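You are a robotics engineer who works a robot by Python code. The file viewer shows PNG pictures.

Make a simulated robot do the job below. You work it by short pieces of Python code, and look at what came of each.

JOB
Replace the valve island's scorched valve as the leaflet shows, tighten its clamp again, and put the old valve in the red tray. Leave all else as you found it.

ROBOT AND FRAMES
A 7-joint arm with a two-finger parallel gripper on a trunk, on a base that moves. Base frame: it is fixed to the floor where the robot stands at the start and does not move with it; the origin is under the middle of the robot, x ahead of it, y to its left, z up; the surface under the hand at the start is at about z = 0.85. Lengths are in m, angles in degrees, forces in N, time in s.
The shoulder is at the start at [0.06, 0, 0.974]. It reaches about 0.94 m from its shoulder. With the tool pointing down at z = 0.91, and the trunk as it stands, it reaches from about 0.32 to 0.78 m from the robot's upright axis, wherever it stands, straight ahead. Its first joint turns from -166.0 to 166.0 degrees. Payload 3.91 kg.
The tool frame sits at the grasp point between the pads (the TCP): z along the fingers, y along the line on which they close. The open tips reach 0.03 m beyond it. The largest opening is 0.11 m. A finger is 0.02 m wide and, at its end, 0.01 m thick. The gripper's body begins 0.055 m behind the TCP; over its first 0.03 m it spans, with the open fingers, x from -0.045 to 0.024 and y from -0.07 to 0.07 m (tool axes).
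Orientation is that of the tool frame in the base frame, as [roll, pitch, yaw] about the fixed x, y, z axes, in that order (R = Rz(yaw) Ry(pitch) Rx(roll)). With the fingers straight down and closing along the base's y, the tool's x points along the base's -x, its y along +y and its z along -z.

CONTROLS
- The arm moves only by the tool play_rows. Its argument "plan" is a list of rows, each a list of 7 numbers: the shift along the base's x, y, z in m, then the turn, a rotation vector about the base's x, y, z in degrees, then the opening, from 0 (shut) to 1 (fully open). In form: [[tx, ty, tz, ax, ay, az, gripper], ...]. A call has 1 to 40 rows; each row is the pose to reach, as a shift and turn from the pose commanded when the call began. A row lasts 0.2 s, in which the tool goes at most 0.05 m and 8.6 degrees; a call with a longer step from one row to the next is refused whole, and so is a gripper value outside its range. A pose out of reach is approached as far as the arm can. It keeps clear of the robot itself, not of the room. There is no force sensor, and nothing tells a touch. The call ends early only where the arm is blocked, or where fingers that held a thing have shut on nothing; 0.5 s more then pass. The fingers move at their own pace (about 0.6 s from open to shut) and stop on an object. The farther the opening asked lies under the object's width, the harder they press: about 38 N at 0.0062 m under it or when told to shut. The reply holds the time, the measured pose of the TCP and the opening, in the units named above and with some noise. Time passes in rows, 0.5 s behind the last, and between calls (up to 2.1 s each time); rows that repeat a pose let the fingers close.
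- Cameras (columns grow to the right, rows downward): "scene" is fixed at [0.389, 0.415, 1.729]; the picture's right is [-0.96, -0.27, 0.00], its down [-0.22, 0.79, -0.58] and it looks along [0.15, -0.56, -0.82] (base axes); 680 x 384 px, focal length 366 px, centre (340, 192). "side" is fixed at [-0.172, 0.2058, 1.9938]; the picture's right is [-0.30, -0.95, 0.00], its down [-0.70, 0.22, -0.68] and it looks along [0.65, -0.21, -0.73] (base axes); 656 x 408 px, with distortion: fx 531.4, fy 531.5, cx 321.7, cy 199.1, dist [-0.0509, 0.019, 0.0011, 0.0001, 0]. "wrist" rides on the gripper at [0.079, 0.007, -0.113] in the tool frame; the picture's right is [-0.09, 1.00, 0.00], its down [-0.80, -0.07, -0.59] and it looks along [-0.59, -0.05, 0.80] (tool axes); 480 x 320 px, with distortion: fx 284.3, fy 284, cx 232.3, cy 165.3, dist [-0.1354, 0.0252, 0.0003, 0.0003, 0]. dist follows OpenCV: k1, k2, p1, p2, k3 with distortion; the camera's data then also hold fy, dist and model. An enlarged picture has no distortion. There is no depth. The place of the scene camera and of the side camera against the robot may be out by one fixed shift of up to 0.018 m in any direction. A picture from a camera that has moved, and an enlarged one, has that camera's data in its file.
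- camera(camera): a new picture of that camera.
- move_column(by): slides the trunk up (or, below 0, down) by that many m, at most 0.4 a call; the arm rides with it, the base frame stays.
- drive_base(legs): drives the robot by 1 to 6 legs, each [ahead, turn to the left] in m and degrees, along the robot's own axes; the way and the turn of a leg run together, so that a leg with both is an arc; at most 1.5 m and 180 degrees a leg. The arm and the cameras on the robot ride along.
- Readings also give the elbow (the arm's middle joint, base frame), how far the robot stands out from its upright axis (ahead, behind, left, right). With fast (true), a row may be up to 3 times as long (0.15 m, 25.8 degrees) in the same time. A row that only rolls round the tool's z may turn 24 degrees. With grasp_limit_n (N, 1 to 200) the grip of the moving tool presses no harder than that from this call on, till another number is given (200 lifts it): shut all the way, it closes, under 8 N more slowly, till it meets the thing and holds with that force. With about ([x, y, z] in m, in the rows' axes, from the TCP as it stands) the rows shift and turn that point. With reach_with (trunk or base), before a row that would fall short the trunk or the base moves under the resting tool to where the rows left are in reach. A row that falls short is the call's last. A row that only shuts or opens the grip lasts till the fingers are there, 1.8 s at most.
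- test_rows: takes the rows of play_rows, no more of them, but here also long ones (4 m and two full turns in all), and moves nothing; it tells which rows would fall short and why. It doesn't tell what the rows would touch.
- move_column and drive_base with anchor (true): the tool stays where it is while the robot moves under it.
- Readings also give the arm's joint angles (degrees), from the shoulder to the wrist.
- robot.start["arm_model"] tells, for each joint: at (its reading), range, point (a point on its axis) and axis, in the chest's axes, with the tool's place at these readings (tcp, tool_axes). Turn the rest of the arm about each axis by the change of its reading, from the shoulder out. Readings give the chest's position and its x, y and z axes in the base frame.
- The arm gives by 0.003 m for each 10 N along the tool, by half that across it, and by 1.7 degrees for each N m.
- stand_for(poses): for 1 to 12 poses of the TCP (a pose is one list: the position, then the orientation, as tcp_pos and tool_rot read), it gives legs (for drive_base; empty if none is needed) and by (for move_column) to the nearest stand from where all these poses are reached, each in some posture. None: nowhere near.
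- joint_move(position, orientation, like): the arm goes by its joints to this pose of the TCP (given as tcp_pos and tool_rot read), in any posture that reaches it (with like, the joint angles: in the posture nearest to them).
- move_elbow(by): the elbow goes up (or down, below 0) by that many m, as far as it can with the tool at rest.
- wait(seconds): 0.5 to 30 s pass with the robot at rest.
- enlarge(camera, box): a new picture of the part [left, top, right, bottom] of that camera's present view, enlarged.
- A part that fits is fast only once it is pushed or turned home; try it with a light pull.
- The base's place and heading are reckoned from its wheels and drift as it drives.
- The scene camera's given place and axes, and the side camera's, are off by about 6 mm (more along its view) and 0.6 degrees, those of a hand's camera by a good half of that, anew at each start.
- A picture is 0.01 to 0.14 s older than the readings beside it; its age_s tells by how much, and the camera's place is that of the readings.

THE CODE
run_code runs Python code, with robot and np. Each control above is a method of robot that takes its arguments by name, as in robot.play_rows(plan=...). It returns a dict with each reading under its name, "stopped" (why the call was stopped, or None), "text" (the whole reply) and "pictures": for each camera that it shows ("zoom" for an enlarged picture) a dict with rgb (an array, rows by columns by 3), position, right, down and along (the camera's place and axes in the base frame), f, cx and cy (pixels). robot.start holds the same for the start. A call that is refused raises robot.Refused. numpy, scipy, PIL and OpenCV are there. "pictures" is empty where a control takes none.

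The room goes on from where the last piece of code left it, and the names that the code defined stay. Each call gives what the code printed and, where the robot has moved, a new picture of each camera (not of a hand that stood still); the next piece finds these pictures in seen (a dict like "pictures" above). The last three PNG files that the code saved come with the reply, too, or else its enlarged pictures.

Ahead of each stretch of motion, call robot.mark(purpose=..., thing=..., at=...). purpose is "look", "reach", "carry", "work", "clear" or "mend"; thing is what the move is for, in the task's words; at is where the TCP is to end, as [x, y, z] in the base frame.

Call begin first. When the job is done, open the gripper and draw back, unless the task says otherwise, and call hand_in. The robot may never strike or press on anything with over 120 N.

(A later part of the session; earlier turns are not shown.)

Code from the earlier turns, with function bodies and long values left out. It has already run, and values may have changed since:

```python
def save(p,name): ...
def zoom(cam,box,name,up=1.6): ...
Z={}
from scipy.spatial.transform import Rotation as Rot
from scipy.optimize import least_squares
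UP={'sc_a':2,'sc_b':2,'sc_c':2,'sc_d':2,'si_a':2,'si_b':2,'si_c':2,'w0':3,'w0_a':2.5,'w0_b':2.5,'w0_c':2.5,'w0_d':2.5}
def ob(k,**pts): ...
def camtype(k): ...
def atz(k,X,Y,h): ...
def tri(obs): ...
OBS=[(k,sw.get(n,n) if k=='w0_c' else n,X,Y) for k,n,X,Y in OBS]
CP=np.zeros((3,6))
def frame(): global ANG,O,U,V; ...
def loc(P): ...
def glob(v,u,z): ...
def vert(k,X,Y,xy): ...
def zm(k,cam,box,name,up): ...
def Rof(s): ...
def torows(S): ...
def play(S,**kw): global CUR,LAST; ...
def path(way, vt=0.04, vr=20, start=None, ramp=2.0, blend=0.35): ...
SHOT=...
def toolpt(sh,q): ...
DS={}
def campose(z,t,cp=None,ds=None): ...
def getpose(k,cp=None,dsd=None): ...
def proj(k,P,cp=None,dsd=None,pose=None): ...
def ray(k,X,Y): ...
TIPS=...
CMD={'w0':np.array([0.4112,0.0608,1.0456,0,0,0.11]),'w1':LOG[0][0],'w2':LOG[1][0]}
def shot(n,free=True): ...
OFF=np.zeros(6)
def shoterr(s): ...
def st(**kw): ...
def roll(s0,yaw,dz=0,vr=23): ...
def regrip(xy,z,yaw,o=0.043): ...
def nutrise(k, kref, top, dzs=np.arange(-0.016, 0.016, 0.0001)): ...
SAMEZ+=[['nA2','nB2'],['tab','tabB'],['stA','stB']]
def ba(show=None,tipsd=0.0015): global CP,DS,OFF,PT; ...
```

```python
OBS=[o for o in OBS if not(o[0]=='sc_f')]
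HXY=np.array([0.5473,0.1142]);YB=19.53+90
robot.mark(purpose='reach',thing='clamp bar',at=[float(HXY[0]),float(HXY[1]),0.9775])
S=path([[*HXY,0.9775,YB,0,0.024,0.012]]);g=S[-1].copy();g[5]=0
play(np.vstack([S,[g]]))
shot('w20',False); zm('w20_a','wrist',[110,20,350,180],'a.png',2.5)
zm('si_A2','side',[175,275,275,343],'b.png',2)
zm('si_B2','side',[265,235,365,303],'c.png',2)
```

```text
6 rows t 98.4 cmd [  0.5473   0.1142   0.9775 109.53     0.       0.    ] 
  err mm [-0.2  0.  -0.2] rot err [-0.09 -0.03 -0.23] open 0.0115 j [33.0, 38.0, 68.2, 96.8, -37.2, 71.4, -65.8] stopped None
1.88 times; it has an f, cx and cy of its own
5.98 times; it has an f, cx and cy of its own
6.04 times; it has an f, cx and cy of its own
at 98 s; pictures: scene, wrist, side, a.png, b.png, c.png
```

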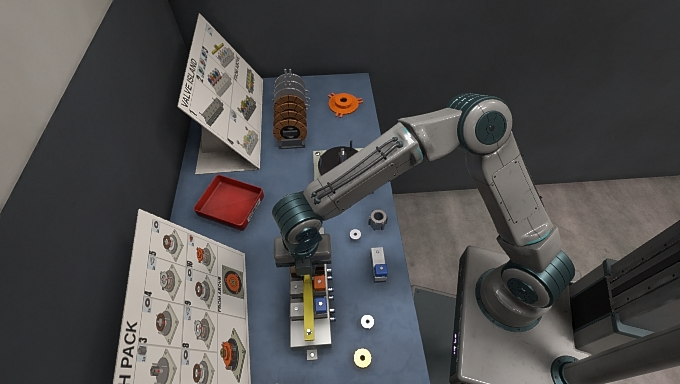

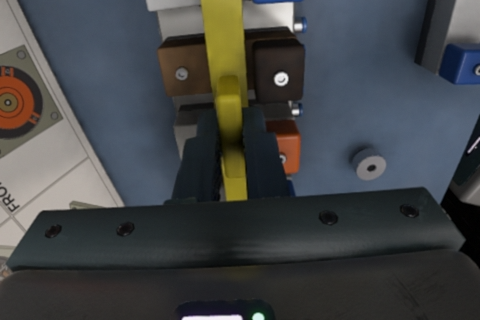

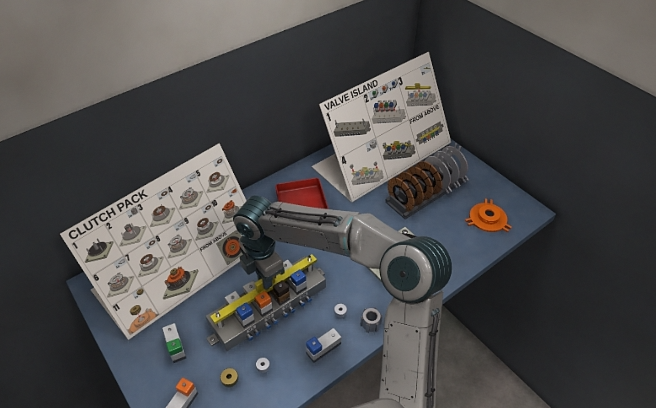

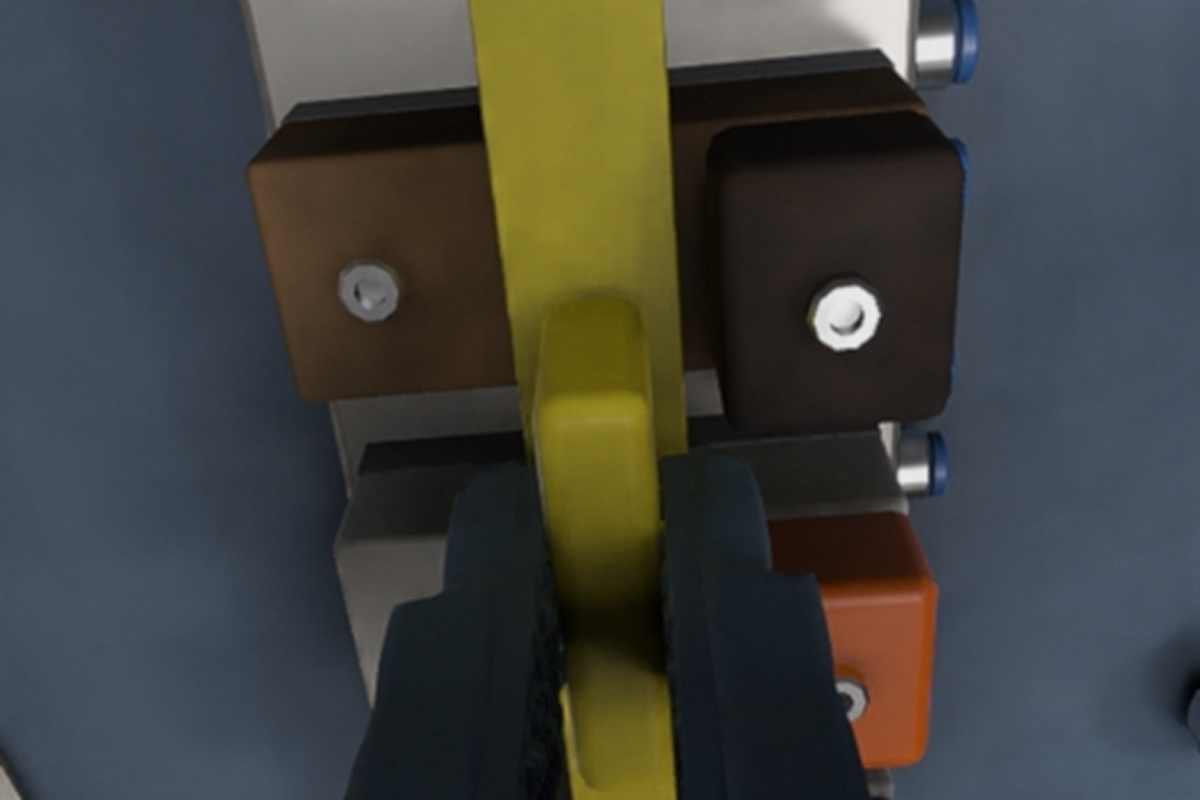

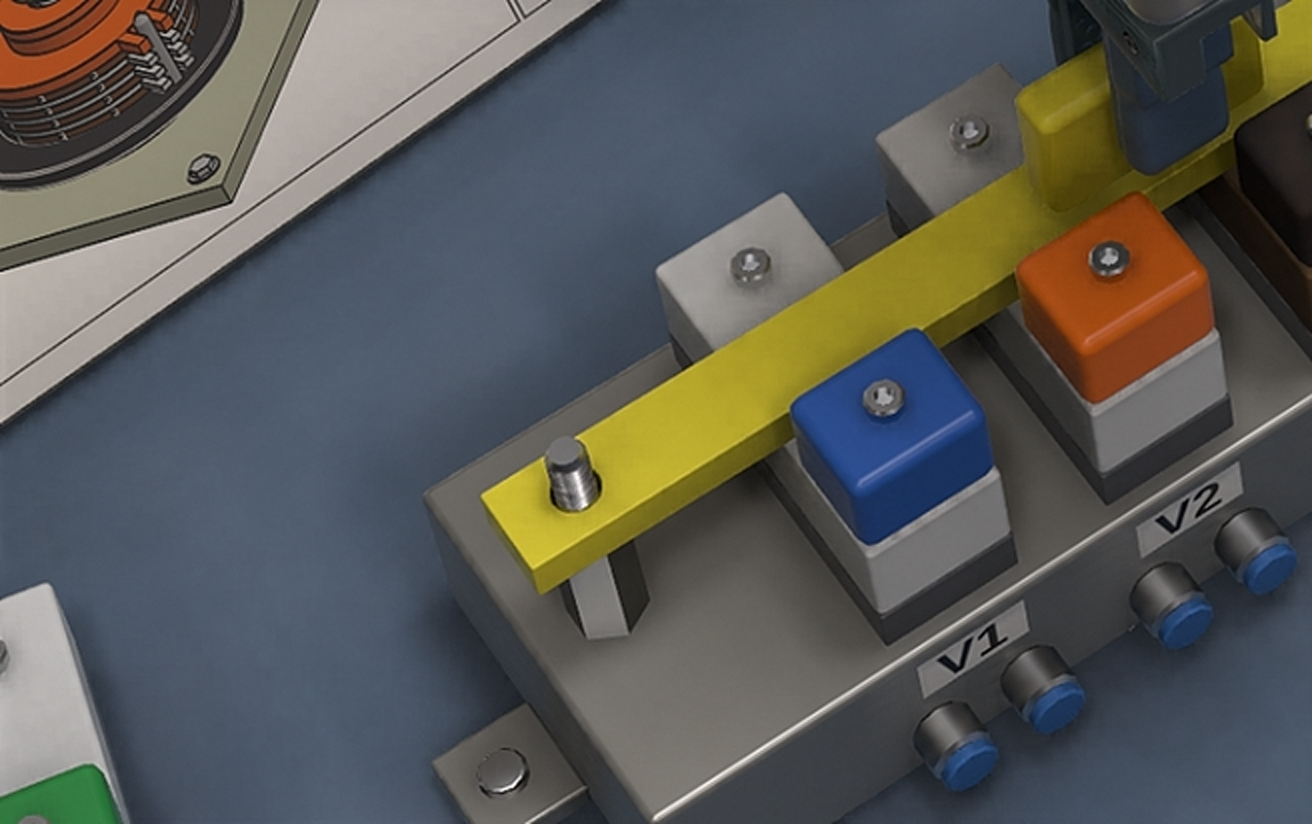

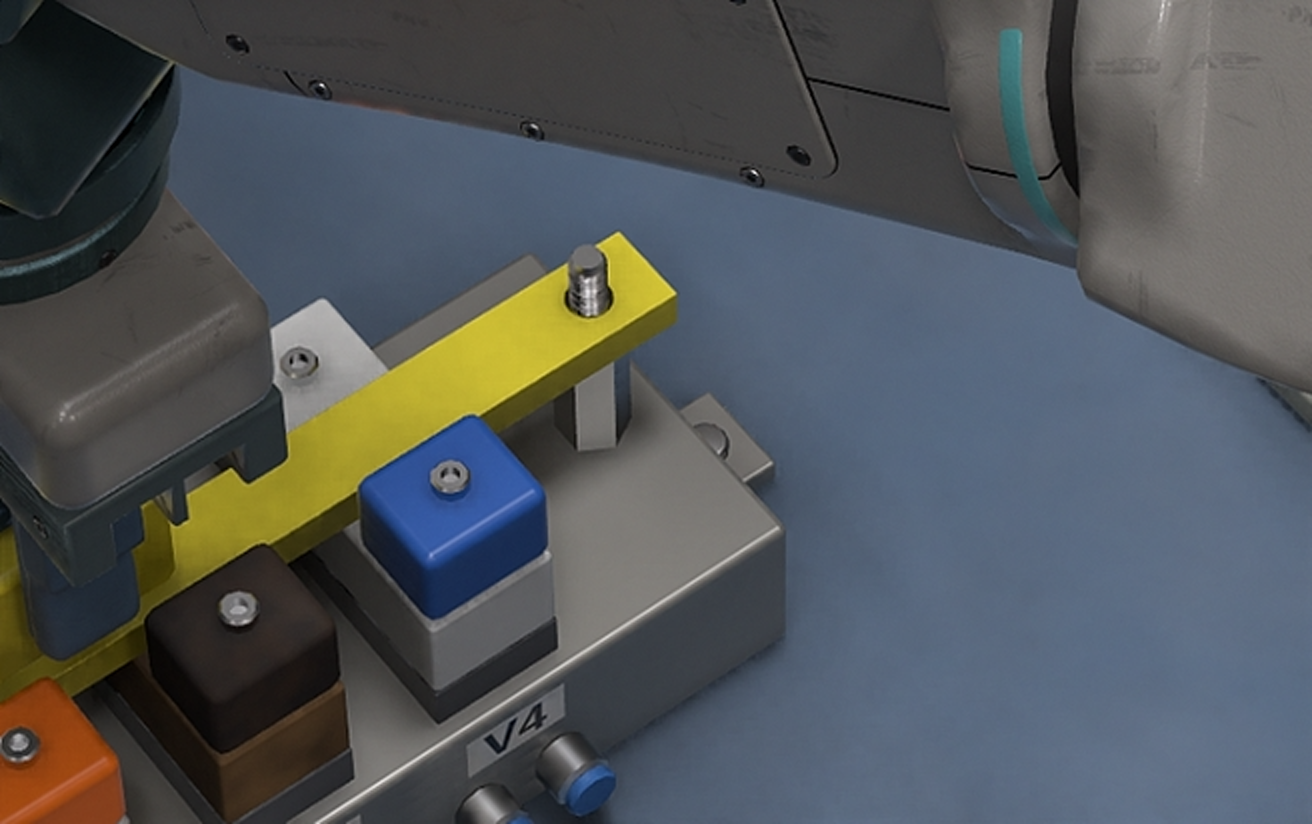

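```python
Z['si0']=robot.start['pictures']['side'];UP['si0']=1
top=loc(tri([('sc0',138,210),('si0',220,144)]));bot=loc(tri([('sc0',246,252),('si0',266,243)]));print(top,bot)
slope=(top[0]-bot[0])/(top[2]-bot[2]);print('leaflet v at z .955',0.15+slope*0.1)
PBAR=glob(0.092,0,0.903)
if 0.15+slope*0.1>0.18:
    robot.mark(purpose='carry',thing='clamp bar',at=[float(a) for a in PBAR])
    r=play(path([[*HXY,1.008,YB,0,0,0.007]]))
    shot('w21'); zm('w21_a','wrist',[110,20,350,180],'a.png',2.5)
    zm('si_A3','side',[175,275,275,343],'a.png',2)
    zm('si_B3','side',[265,235,365,303],'b.png',2)
    Z['sc_A3']=robot.enlarge(camera='scene',box=[275,295,345,359])['pictures']['zoom'];UP['sc_A3']=2
    if not r['stopped'] and abs(r['tcp_pos'][2]-1.008)<0.003 and r['opening']>0.01:
        play(path([[*glob(0.02,0,1.018),YB,0,0,0.025],[*glob(0.085,0,1.008),YB,0,0,0.03],[*PBAR[:2],0.97,YB,0,0,0.03],[*PBAR[:2],0.912,YB,0,0,0.025],[*PBAR,YB,0,0,0.005]]))
        shot('w22',False); zm('w22_a','wrist',[110,20,350,180],'c.png',2.5)
```

```text
[ 0.3239 -0.0919  1.1008] [ 0.1588 -0.0997  0.8624]
leaflet v at z .955 0.21927041931982078
7 rows t 100.0 cmd [  0.5473   0.1142   1.008  109.53     0.       0.    ] 
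  err mm [ 0.2  0.1 -0.2] rot err [-0.06 -0.13 -0.23] open 0.0115 j [33.6, 36.1, 69.6, 93.8, -35.0, 74.9, -67.5] stopped None
1.88 times; it has an f, cx and cy of its own
5.98 times; it has an f, cx and cy of its own
6.04 times; it has an f, cx and cy of its own
11 rows t 102.5 cmd [  0.6337   0.1449   0.903  109.53     0.       0.    ] 
  err mm [ 0.5661  1.4896 -0.8   ] rot err [-0.06 -0.13 -0.23] open 0.0115 j [18.6, 52.3, 58.3, 80.5, -45.2, 72.0, -66.0] stopped None
1.88 times; it has an f, cx and cy of its own
at 103 s; pictures: scene, wrist, side, a.png, b.png, c.png
```

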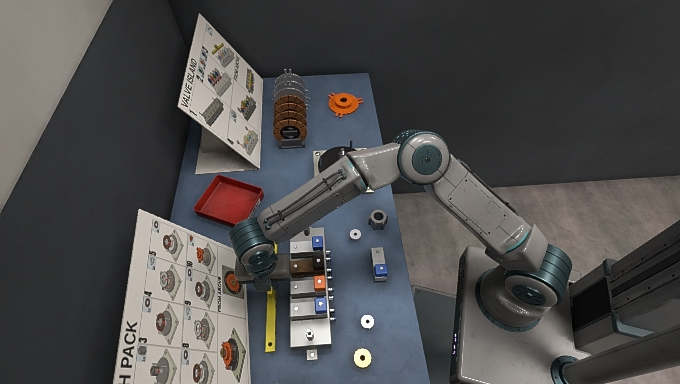

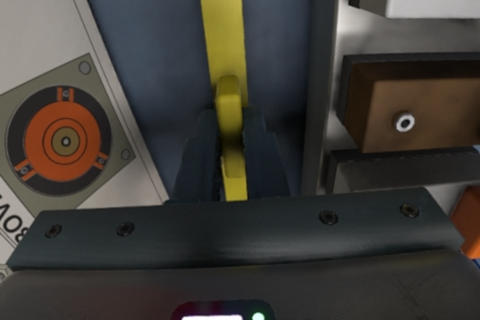

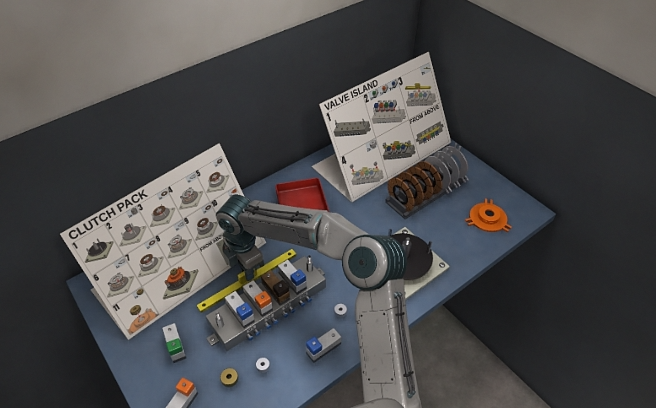

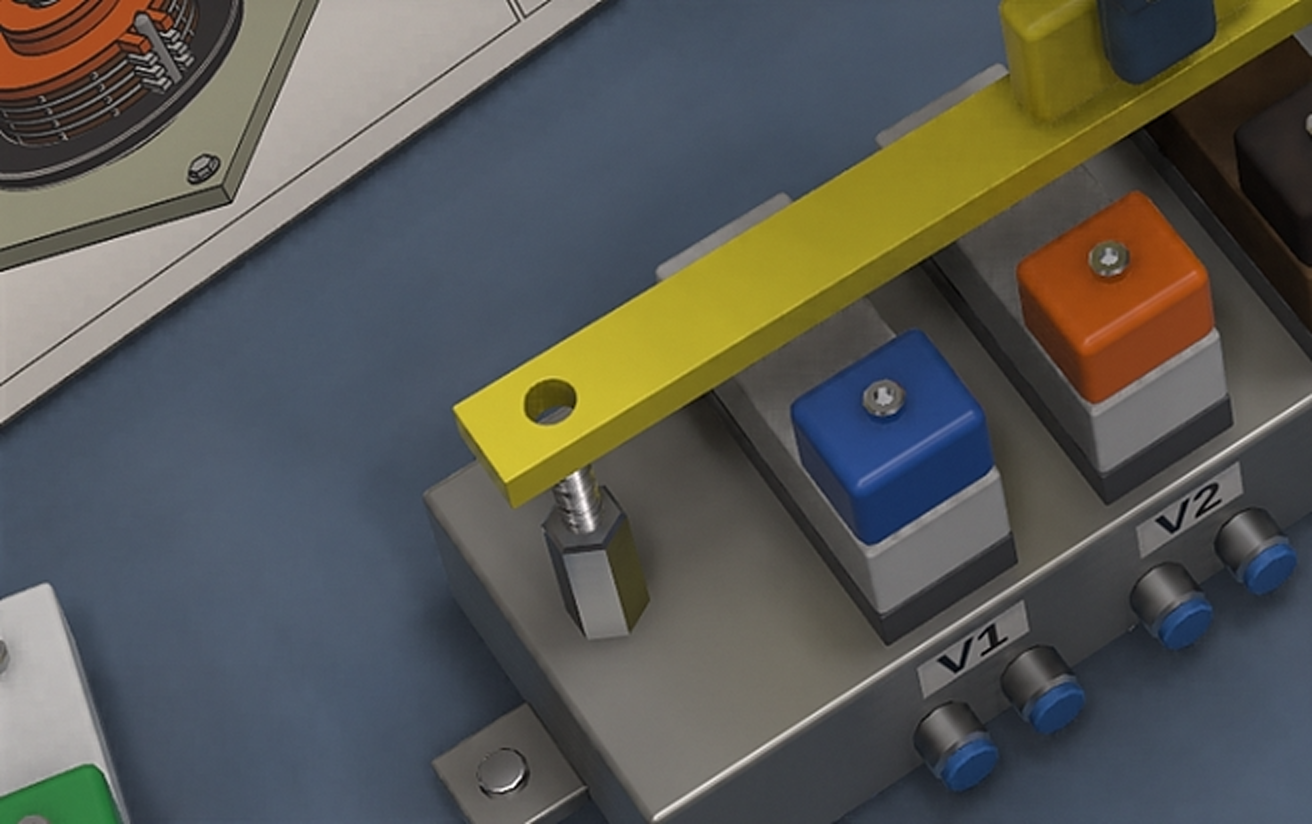

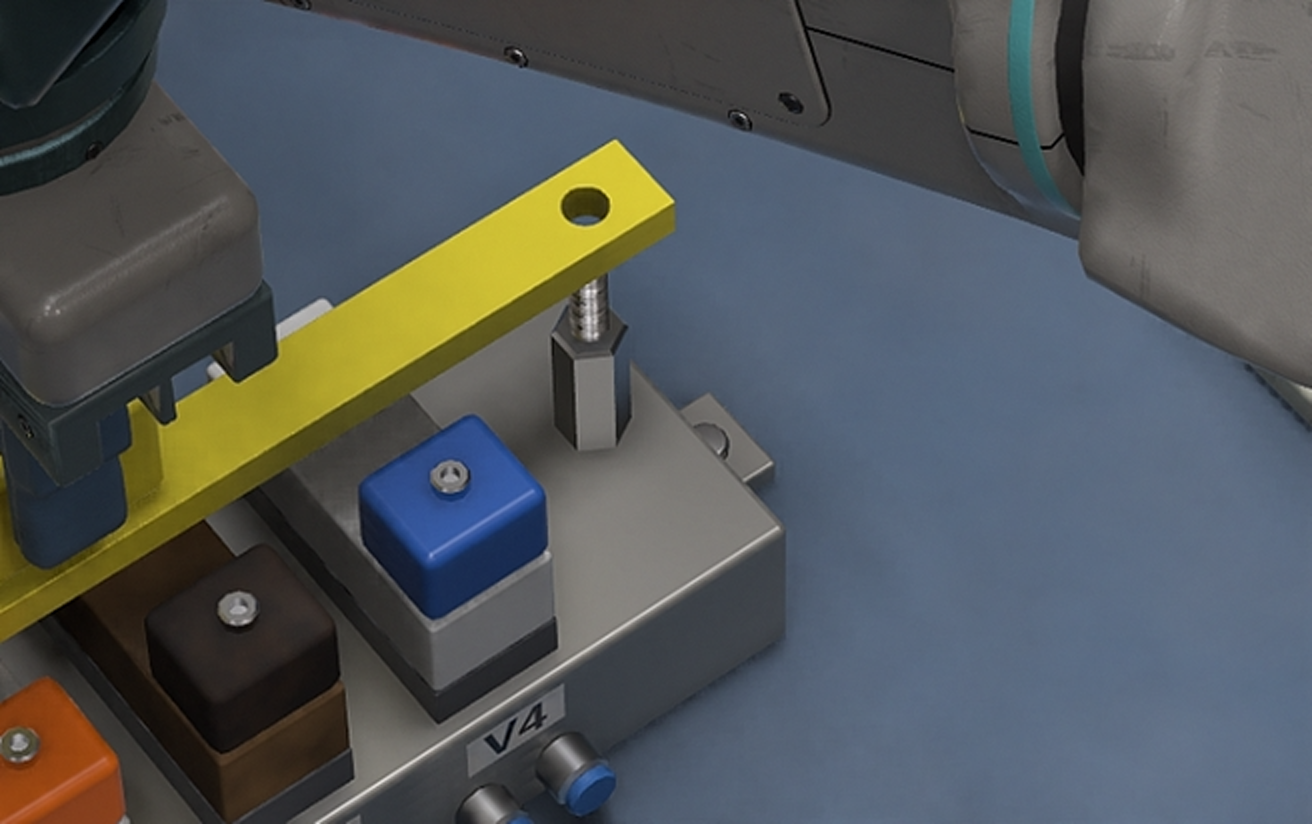

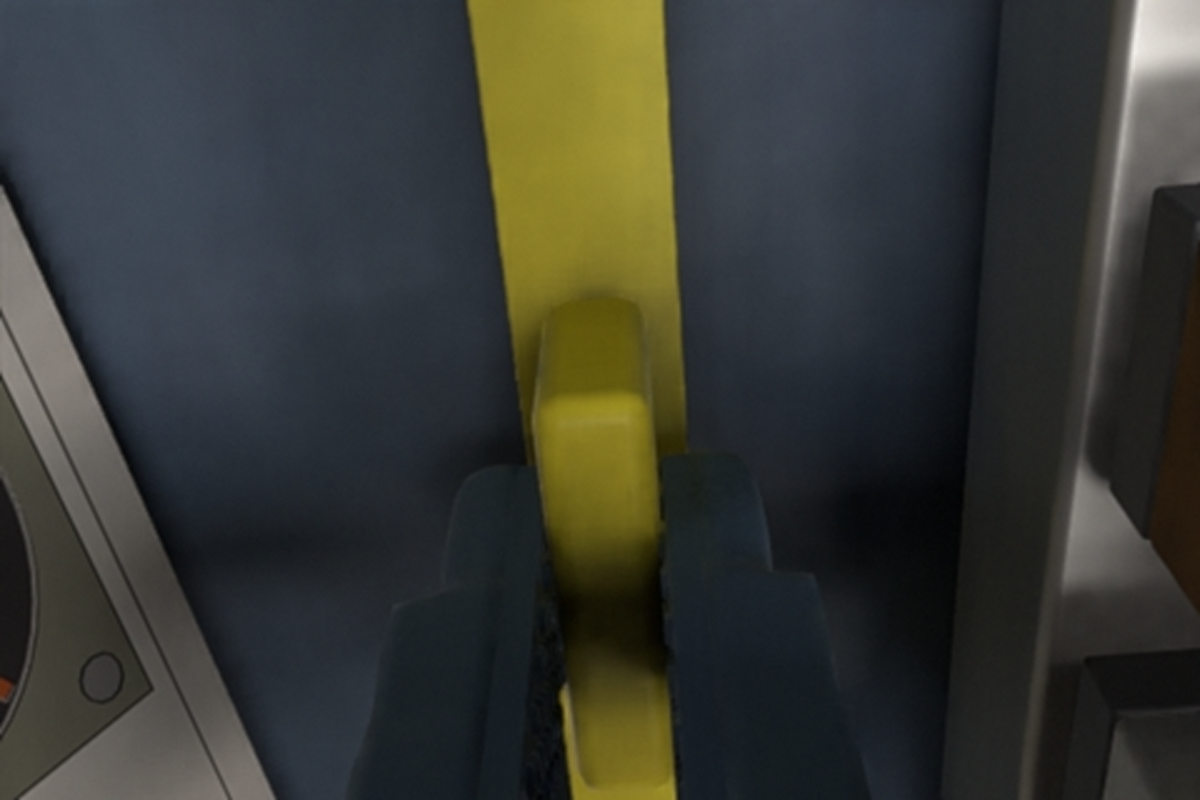

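```python
tr=np.array([tri([('sc_t',420,77),('si_t',645,78)]),tri([('sc_t',757,183),('si_t',744,418)]),tri([('sc_t',594,462),('si_t',316,490)]),tri([('sc_t',233,340),('si_t',243,138)])]);print(tr,tr.mean(0))
YV=19.53
GV=glob(0.0035,-0.025,0.9372)
for x in (0.82,0.83,0.84):
    print(x,robot.test_rows(plan=torows(np.array([[*GV[:2],0.99,YV,-20,0.038],[x,-0.058,0.955,-5,-20,0],[x,-0.058,0.90,-5,-20,0]])))['text'])
robot.mark(purpose='clear',thing='clamp bar',at=[float(PBAR[0]),float(PBAR[1]),0.94])
play([st(o=0.028)])
shot('w23'); zm('w23_a','wrist',[110,20,350,180],'a.png',2.5)
robot.mark(purpose='reach',thing='scorched valve',at=[float(a) for a in GV])
play(path([[*PBAR[:2],0.945,YB,0,0.03,0.025],[*glob(0.07,-0.008,1.0),80,-6,0.038],[*glob(0.008,-0.025,1.0),28,-18,0.038],[*GV[:2],0.968,YV,-20,0.038,0.015]]))
shot('w24'); zm('w24_a','wrist',[110,20,350,180],'b.png',2.5)
zm('sc_h','scene',[235,215,345,360],'c.png',2)
```

```text
[[ 0.8985 -0.1263  0.8827]
 [ 0.7565 -0.1119  0.8841]
 [ 0.7647  0.0139  0.8881]
 [ 0.9096 -0.0013  0.8844]] [ 0.8323 -0.0564  0.8848]
0.82 every row is in reach
0.83 every row is in reach
0.84 every row is in reach
1 rows t 103.1 cmd [  0.6337   0.1449   0.903  109.53     0.       0.028 ] 
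  err mm [ 0.6661  1.4896 -0.9   ] rot err [-0.06 -0.13 -0.23] open 0.0285 j [18.6, 52.4, 58.3, 80.4, -45.2, 72.0, -66.0] stopped None
1.88 times; it has an f, cx and cy of its own
17 rows t 107.0 cmd [  0.5587   0.0918   0.968   19.53   -20.       0.038 ] 
  err mm [-0.6862  0.0413  1.3   ] rot err [-0.02 -0.22  0.04] open 0.0385 j [32.3, 20.3, 49.8, 111.2, -22.3, 36.8, 9.1] stopped None
1.88 times; it has an f, cx and cy of its own
2.65 times; it has an f, cx and cy of its own
at 107 s; pictures: scene, wrist, side, a.png, b.png, c.png
```

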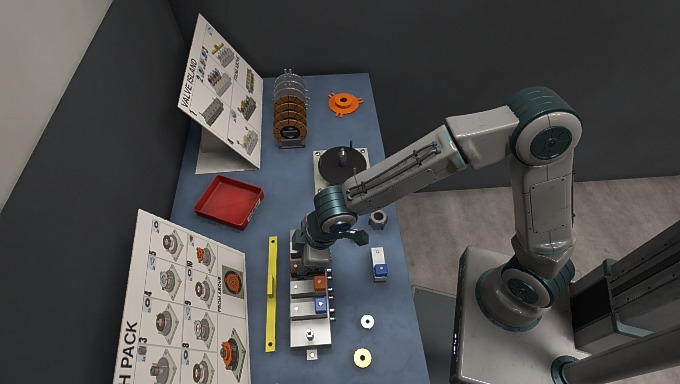

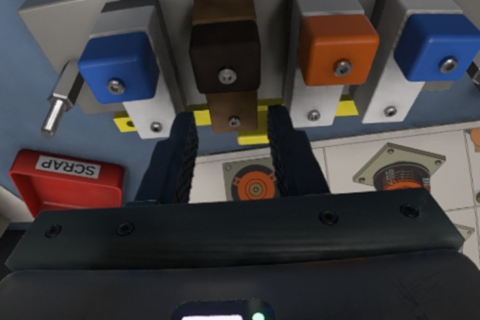

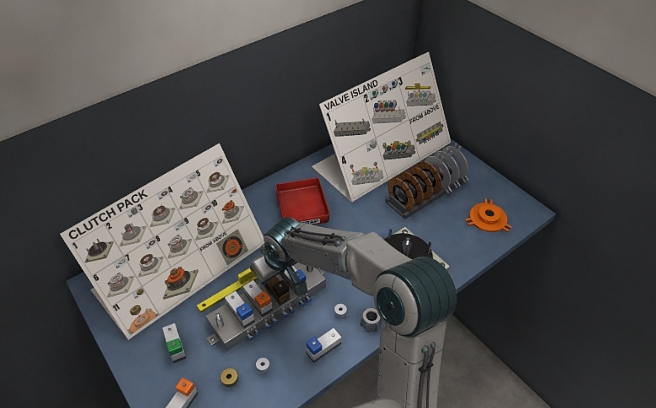

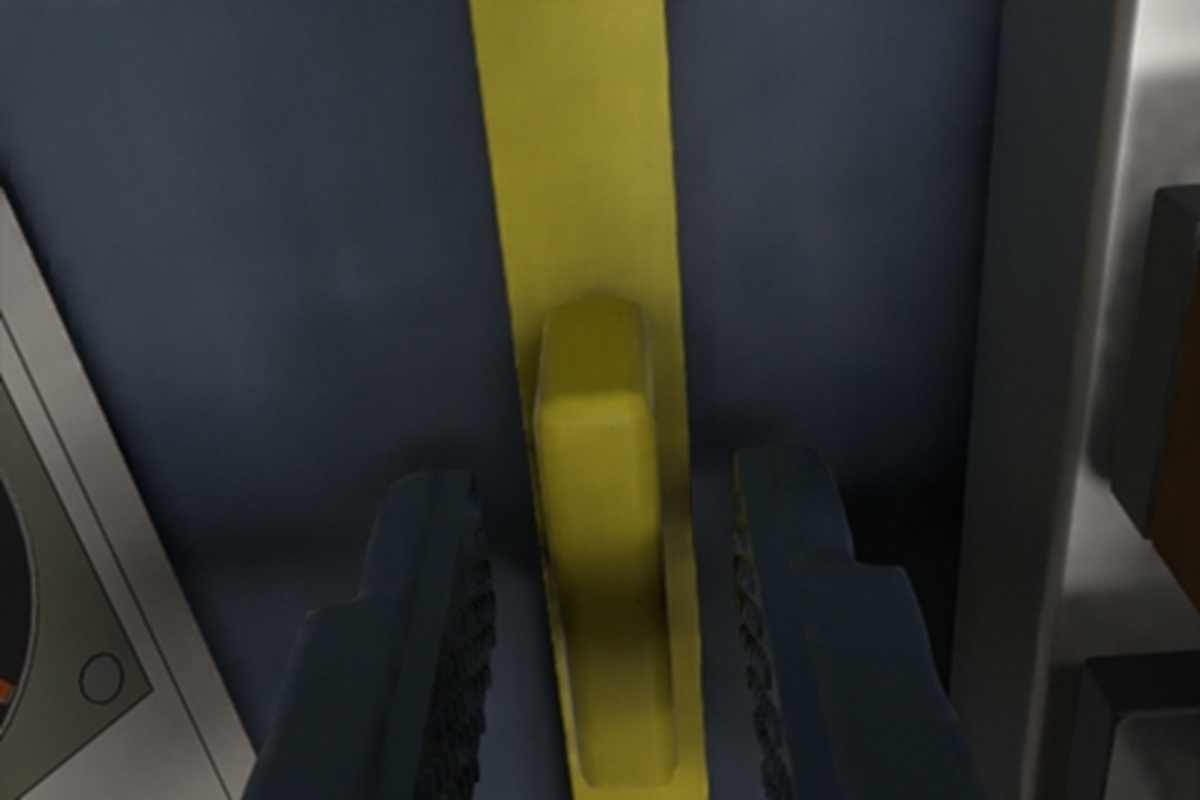

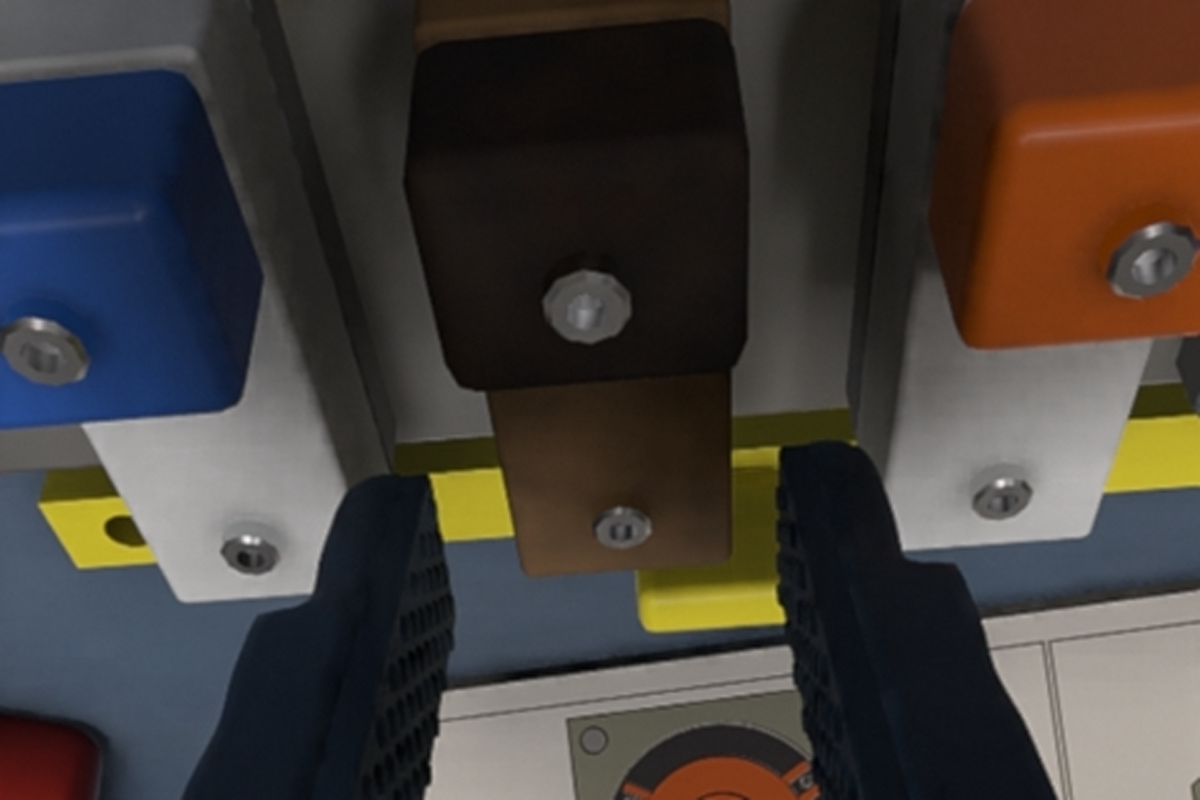

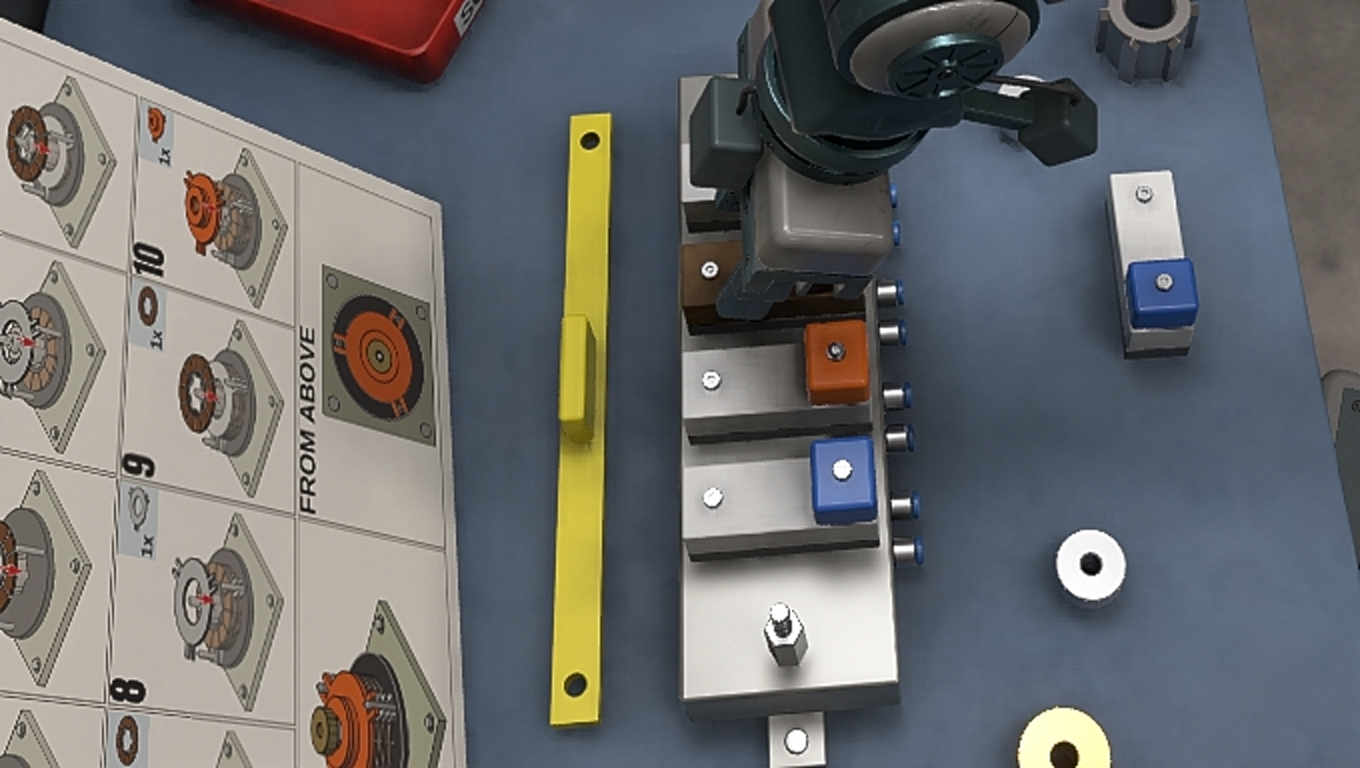

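```python
ob('w24_a',c3=(587,307),c4=(44,353),c2=(1155,262),r4=(249,556),r3=(623,529),r2=(1003,499))
ob('w20_a',r3=(369,291),c3=(846,316))
ba(['nutA','nutB','gb1','gc','gr','c3','r3','c2','r2','c4','r4'])
```

```text
cost 92.93194447764866 427
[[-0.15  0.54  0.3   6.76 -6.27 -9.32]
 [-0.05 -0.04  0.21 18.55 -8.38 -8.61]
 [-0.16  0.27 -0.12 -0.69  0.28  4.87]]
OFF [0.     0.0222 0.0708] [-0.1505  0.2123 -0.0399]
w0 [ 0.05  0.18 -0.05] [-0.47  0.41 -0.19] vs cmd [ 0.05  0.08  0.05 -0.87  0.81  0.21]
w1 [-0.02 -0.    0.01] [-0.85 -0.47  0.67] vs cmd [-0.23  0.06  0.01 -0.81 -0.53 -0.33]
w11 [-0.03 -0.07 -0.02] [-0.65  0.11  0.54] vs cmd [0.03 0.06 0.08 0.72 1.03 0.04]
w12 [-0.04 -0.09  0.11] [-0.42 -0.51  0.12] vs cmd [ 0.08  0.16  0.31 -0.62 -1.51  0.22]
w16 [0.   0.15 0.02] [0.54 0.56 0.23] vs cmd [-0.01 -0.08  0.02 -0.16  0.26 -0.27]
w18 [-0.02  0.06 -0.08] [-0.01  0.22 -1.09] vs cmd [ 0.01 -0.03  0.12  1.38 -0.47  0.21]
w19 [0.1  0.02 0.04] [ 0.47 -1.22  0.2 ] vs cmd [ 0.01 -0.01 -0.11 -1.43 -0.47 -1.3 ]
w2 [ 0.19 -0.06  0.01] [-0.34  0.91 -0.53] vs cmd [ 0.05  0.08  0.21 -0.44  0.61  0.07]
w20 [-0.01 -0.01  0.01] [ 0.14 -0.7  -0.25] vs cmd 
w24 [0.08 0.14 0.02] [ 0.71  1.81 -0.45] vs cmd [ 0.06 -0.08  0.05  0.02  1.85  0.85]
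w4 [ 0.01 -0.03 -0.15] [ 0.1  -0.39  0.98] vs cmd 
w9 [ 0.09 -0.06  0.11] [ 0.86 -0.95 -0.03] vs cmd [-0.04 -0.    0.01  0.56  0.75 -0.13]
c2 [0.5132 0.1283 0.9468] [0.0002 0.0002 0.0008] [-0.0269  0.0249  0.9468]
c3 [0.5297 0.0812 0.9467] [0.0002 0.0002 0.0008] [-0.0269 -0.025   0.9467]
c4 [0.5464 0.0341 0.9468] [0.0003 0.0003 0.0008] [-0.0269 -0.075   0.9468]
gb1 [0.465  0.3563 0.8486] [0.0006 0.0006 0.001 ] [0.0036 0.2559 0.8486]
gc [0.4793 0.3435 0.9071] [0.0004 0.0004 0.0009] [0.0129 0.2391 0.9071]
gr [0.5327 0.35   0.885 ] [0.0004 0.0004 0.0009] [0.0654 0.2274 0.885 ]
nutA [0.5042 0.2344 0.9537] [0.0003 0.0003 0.0008] [0.     0.1279 0.9537]
nutB [ 0.5894 -0.0068  0.9537] [0.0003 0.0003 0.0008] [ 0.     -0.1279  0.9537]
r2 [0.564  0.1462 0.9249] [0.0002 0.0002 0.0008] [0.027  0.0249 0.9249]
r3 [0.5807 0.0993 0.925 ] [0.0003 0.0002 0.0008] [ 0.0271 -0.0249  0.925 ]
r4 [0.5972 0.0521 0.925 ] [0.0003 0.0003 0.0008] [ 0.027 -0.075  0.925]
ANG 19.447124843354313 O [0.5468 0.1138 0.    ]
at 107 s; pictures: none, as the robot has not moved
```

```python
def truetcp(sh):
    p,e,o=SHOT[sh];d=DS.get(sh,np.zeros(6))
    return p+d[3:],Rot.from_rotvec(d[:3])*Rot.from_euler('xyz',e,degrees=True)
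def intool(sh,P):
    p,R=truetcp(sh);return R.inv().apply(P-p)
print(intool('w24',PT['c3']),intool('w24',PT['r3']))
GV2=GV-0.0015*U;GV2[2]=0.9365
robot.mark(purpose='reach',thing='scorched valve',at=[float(a) for a in GV2])
S=path([[*GV2[:2],0.957,YV,-20,0.038,0.012],[*GV2,YV,-20,0.038,0.01]]);g=S[-1].copy();g[5]=0
play(np.vstack([S,[g]]))
shot('w25',False); zm('w25_a','wrist',[90,20,370,180],'a.png',2.5)
zm('sc_i','scene',[275,235,345,299],'b.png',2)
```

```text
[ 0.0371 -0.002   0.01  ] [-0.0062 -0.002   0.049 ]
6 rows t 108.7 cmd [  0.5592   0.0903   0.9365  19.53   -20.       0.    ] 
  err mm [ 0.1144  0.3558 -0.4   ] rot err [ 0.07 -0.19  0.17] open 0.0295 j [29.2, 22.7, 46.3, 113.5, -25.8, 32.3, 11.9] stopped None
1.59 times; it has an f, cx and cy of its own
6.00 times; it has an f, cx and cy of its own
at 109 s; pictures: scene, wrist, side, a.png, b.png
```

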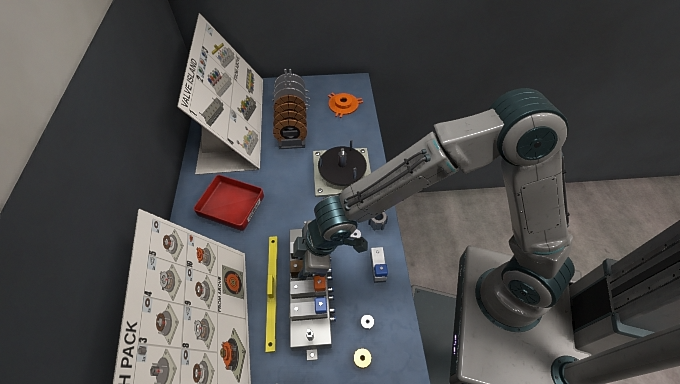

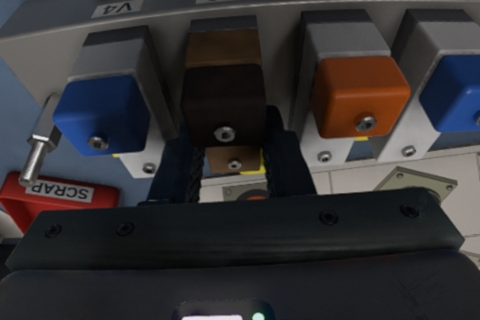

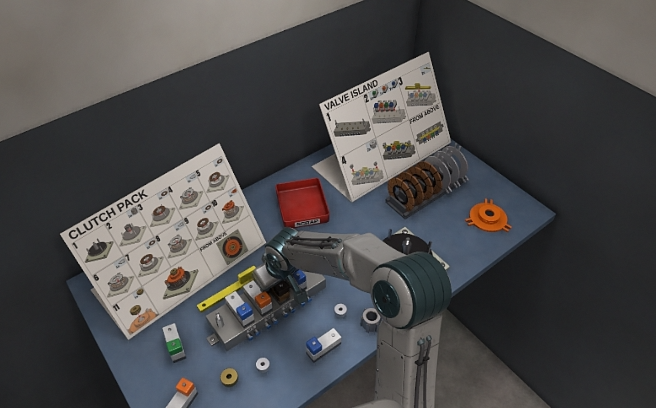

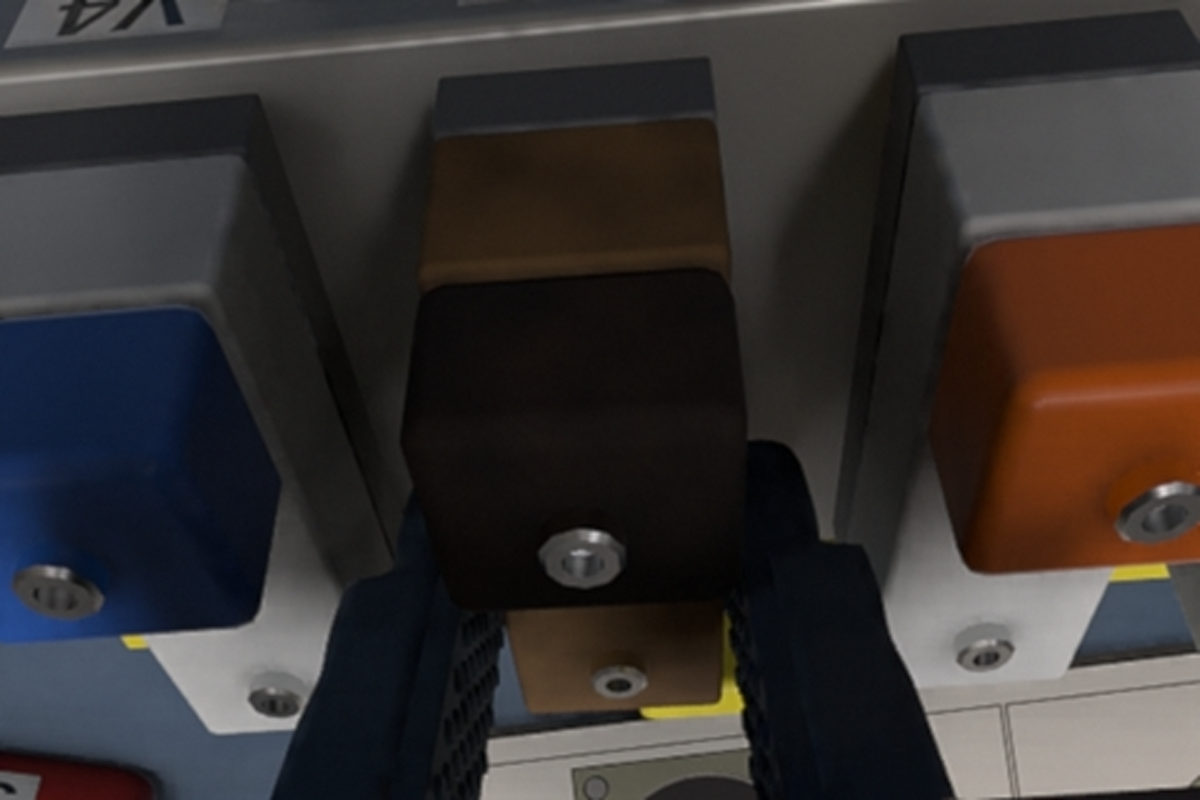

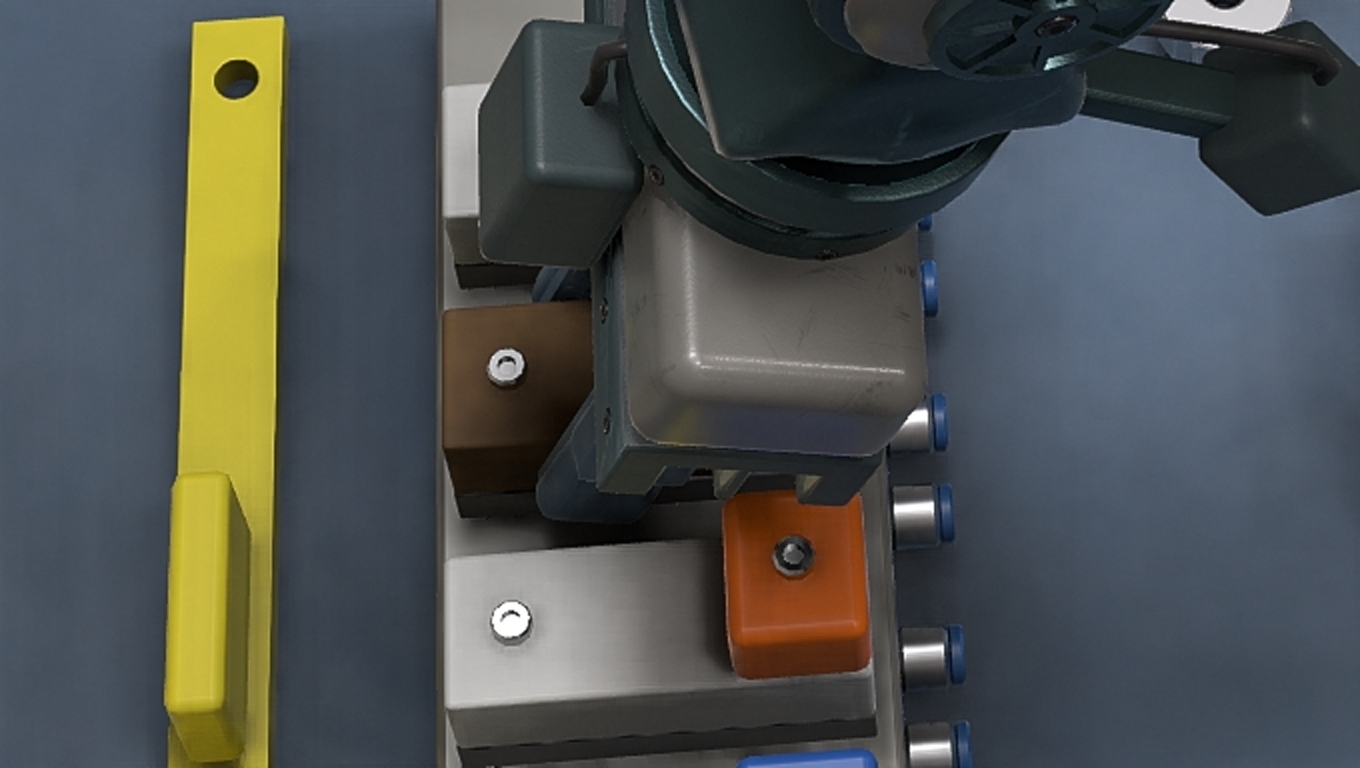

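```python
TR=np.array([0.828,-0.0565,0.898])
robot.mark(purpose='carry',thing='scorched valve to the red tray',at=[float(a) for a in TR])
r=play(path([[*GV2[:2],0.962,YV,-20,0,0.007]]))
shot('w26'); zm('w26_a','wrist',[90,20,370,180],'a.png',2.5)
```

```text
6 rows t 110.4 cmd [  0.5592   0.0903   0.962   19.53   -20.       0.    ] 
  err mm [ 1.2144  0.6558 -0.8   ] rot err [-0.02 -0.22  0.14] open 0.0295 j [32.7, 21.1, 50.3, 111.8, -23.9, 36.0, 10.3] stopped None
1.59 times; it has an f, cx and cy of its own
at 110 s; pictures: scene, wrist, side, a.png
```

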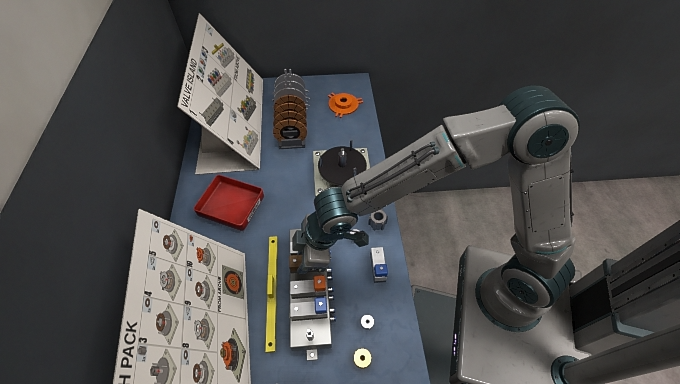

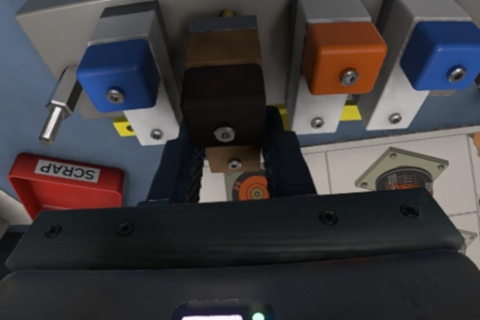

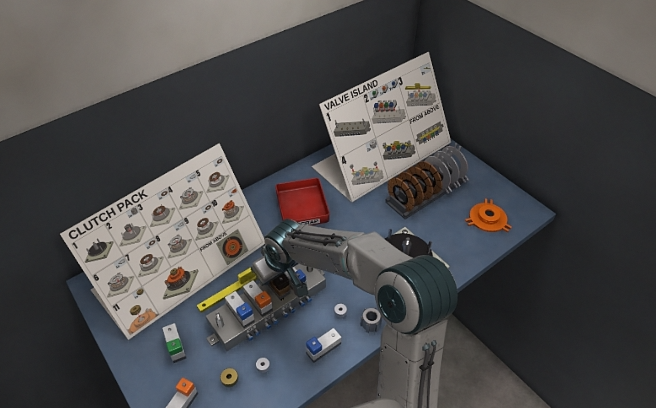

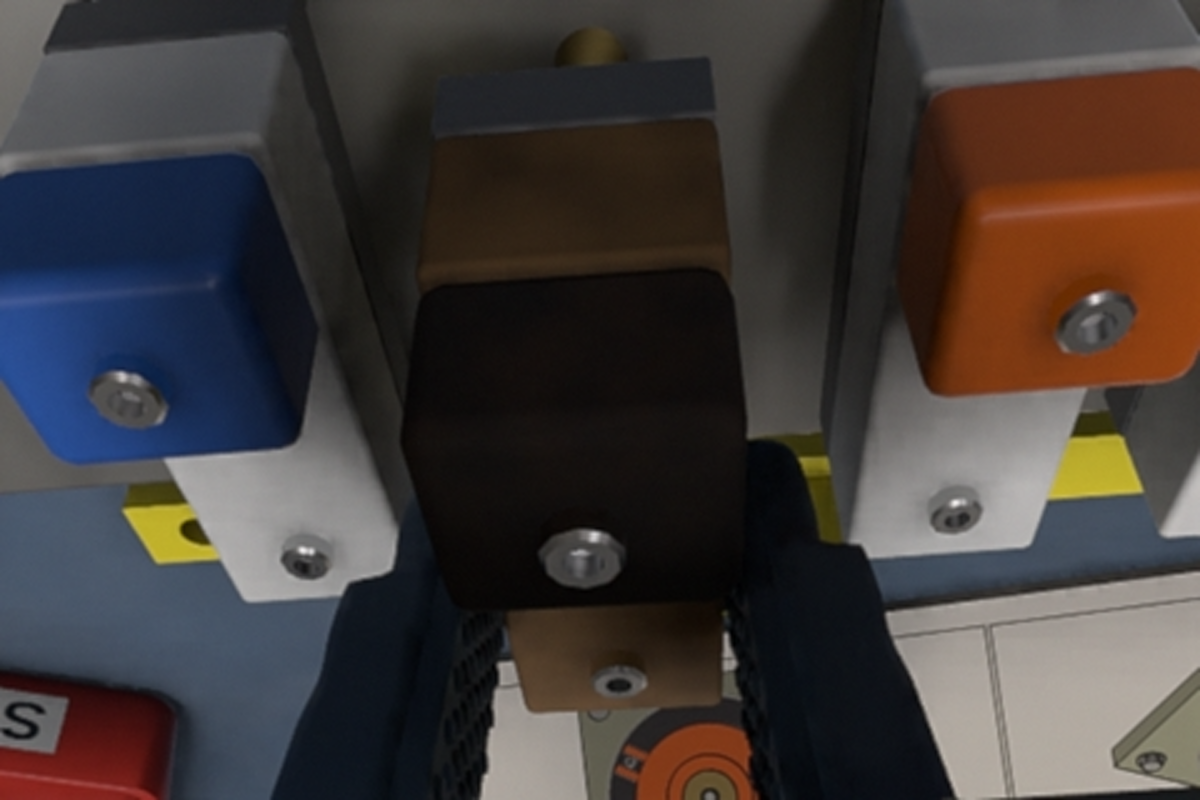

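```python
S=path([[*GV2[:2],1.015,YV,-20,0,0.022],[0.68,0.005,1.015,8,-20,0,0.035],[0.80,-0.052,0.968,-4,-20,0,0.03],[*TR[:2],0.945,-5,-20,0,0.02],[*TR[:2],0.908,-5,-20,0,0.016],[*TR,-5,-20,0,0.005]])
t=robot.test_rows(plan=torows(S))['text'];print(t)
if 'every' in t:
    r=play(S);print(r['text'])
    zm('sc_t2','scene',[185,165,275,240],'a.png',1.5)
    zm('sc_j','scene',[275,240,345,304],'b.png',2)
    zm('w27_a','wrist',[90,20,370,180],'c.png',2.5)
```

```text
every row is in reach
20 rows t 114.6 cmd [  0.828   -0.0565   0.898   -5.     -20.       0.    ] 
  err mm [-0.3  0.4  2.3] rot err [-0.1  -0.09 -0.03] open 0.0295 j [14.3, 63.1, 31.0, 41.3, -32.2, 60.8, 12.4] stopped None
time: 114.6
tcp_pos: [0.8277, -0.0561, 0.9003]
tool_rot: [-179.9, 20.1, 175.0]
opening: 0.0295
joint angles: [14.3, 63.1, 31.0, 41.3, -32.2, 60.8, 12.4]
elbow: [0.4066, -0.0685, 1.118]
joints allow a turn about the tool's z of: [170.0, -190.0]
trunk travel left (down, up): [-0.419, 0.191]
robot x, y, heading: [0.0009, -0.0013, 0.2]
stands out: [0.851, 0.25, 0.258, 0.258]
chest position: [-0.0011, 0.0004, 0.9726]
chest axes: [[1.0, 0.0, 0.0004], [0.0, 1.0, -0.0001], [-0.0004, 0.0001, 1.0]]
5.12 times; it has an f, cx and cy of its own
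6.00 times; it has an f, cx and cy of its own
1.59 times; it has an f, cx and cy of its own
at 115 s; pictures: scene, wrist, side, a.png, b.png, c.png
```

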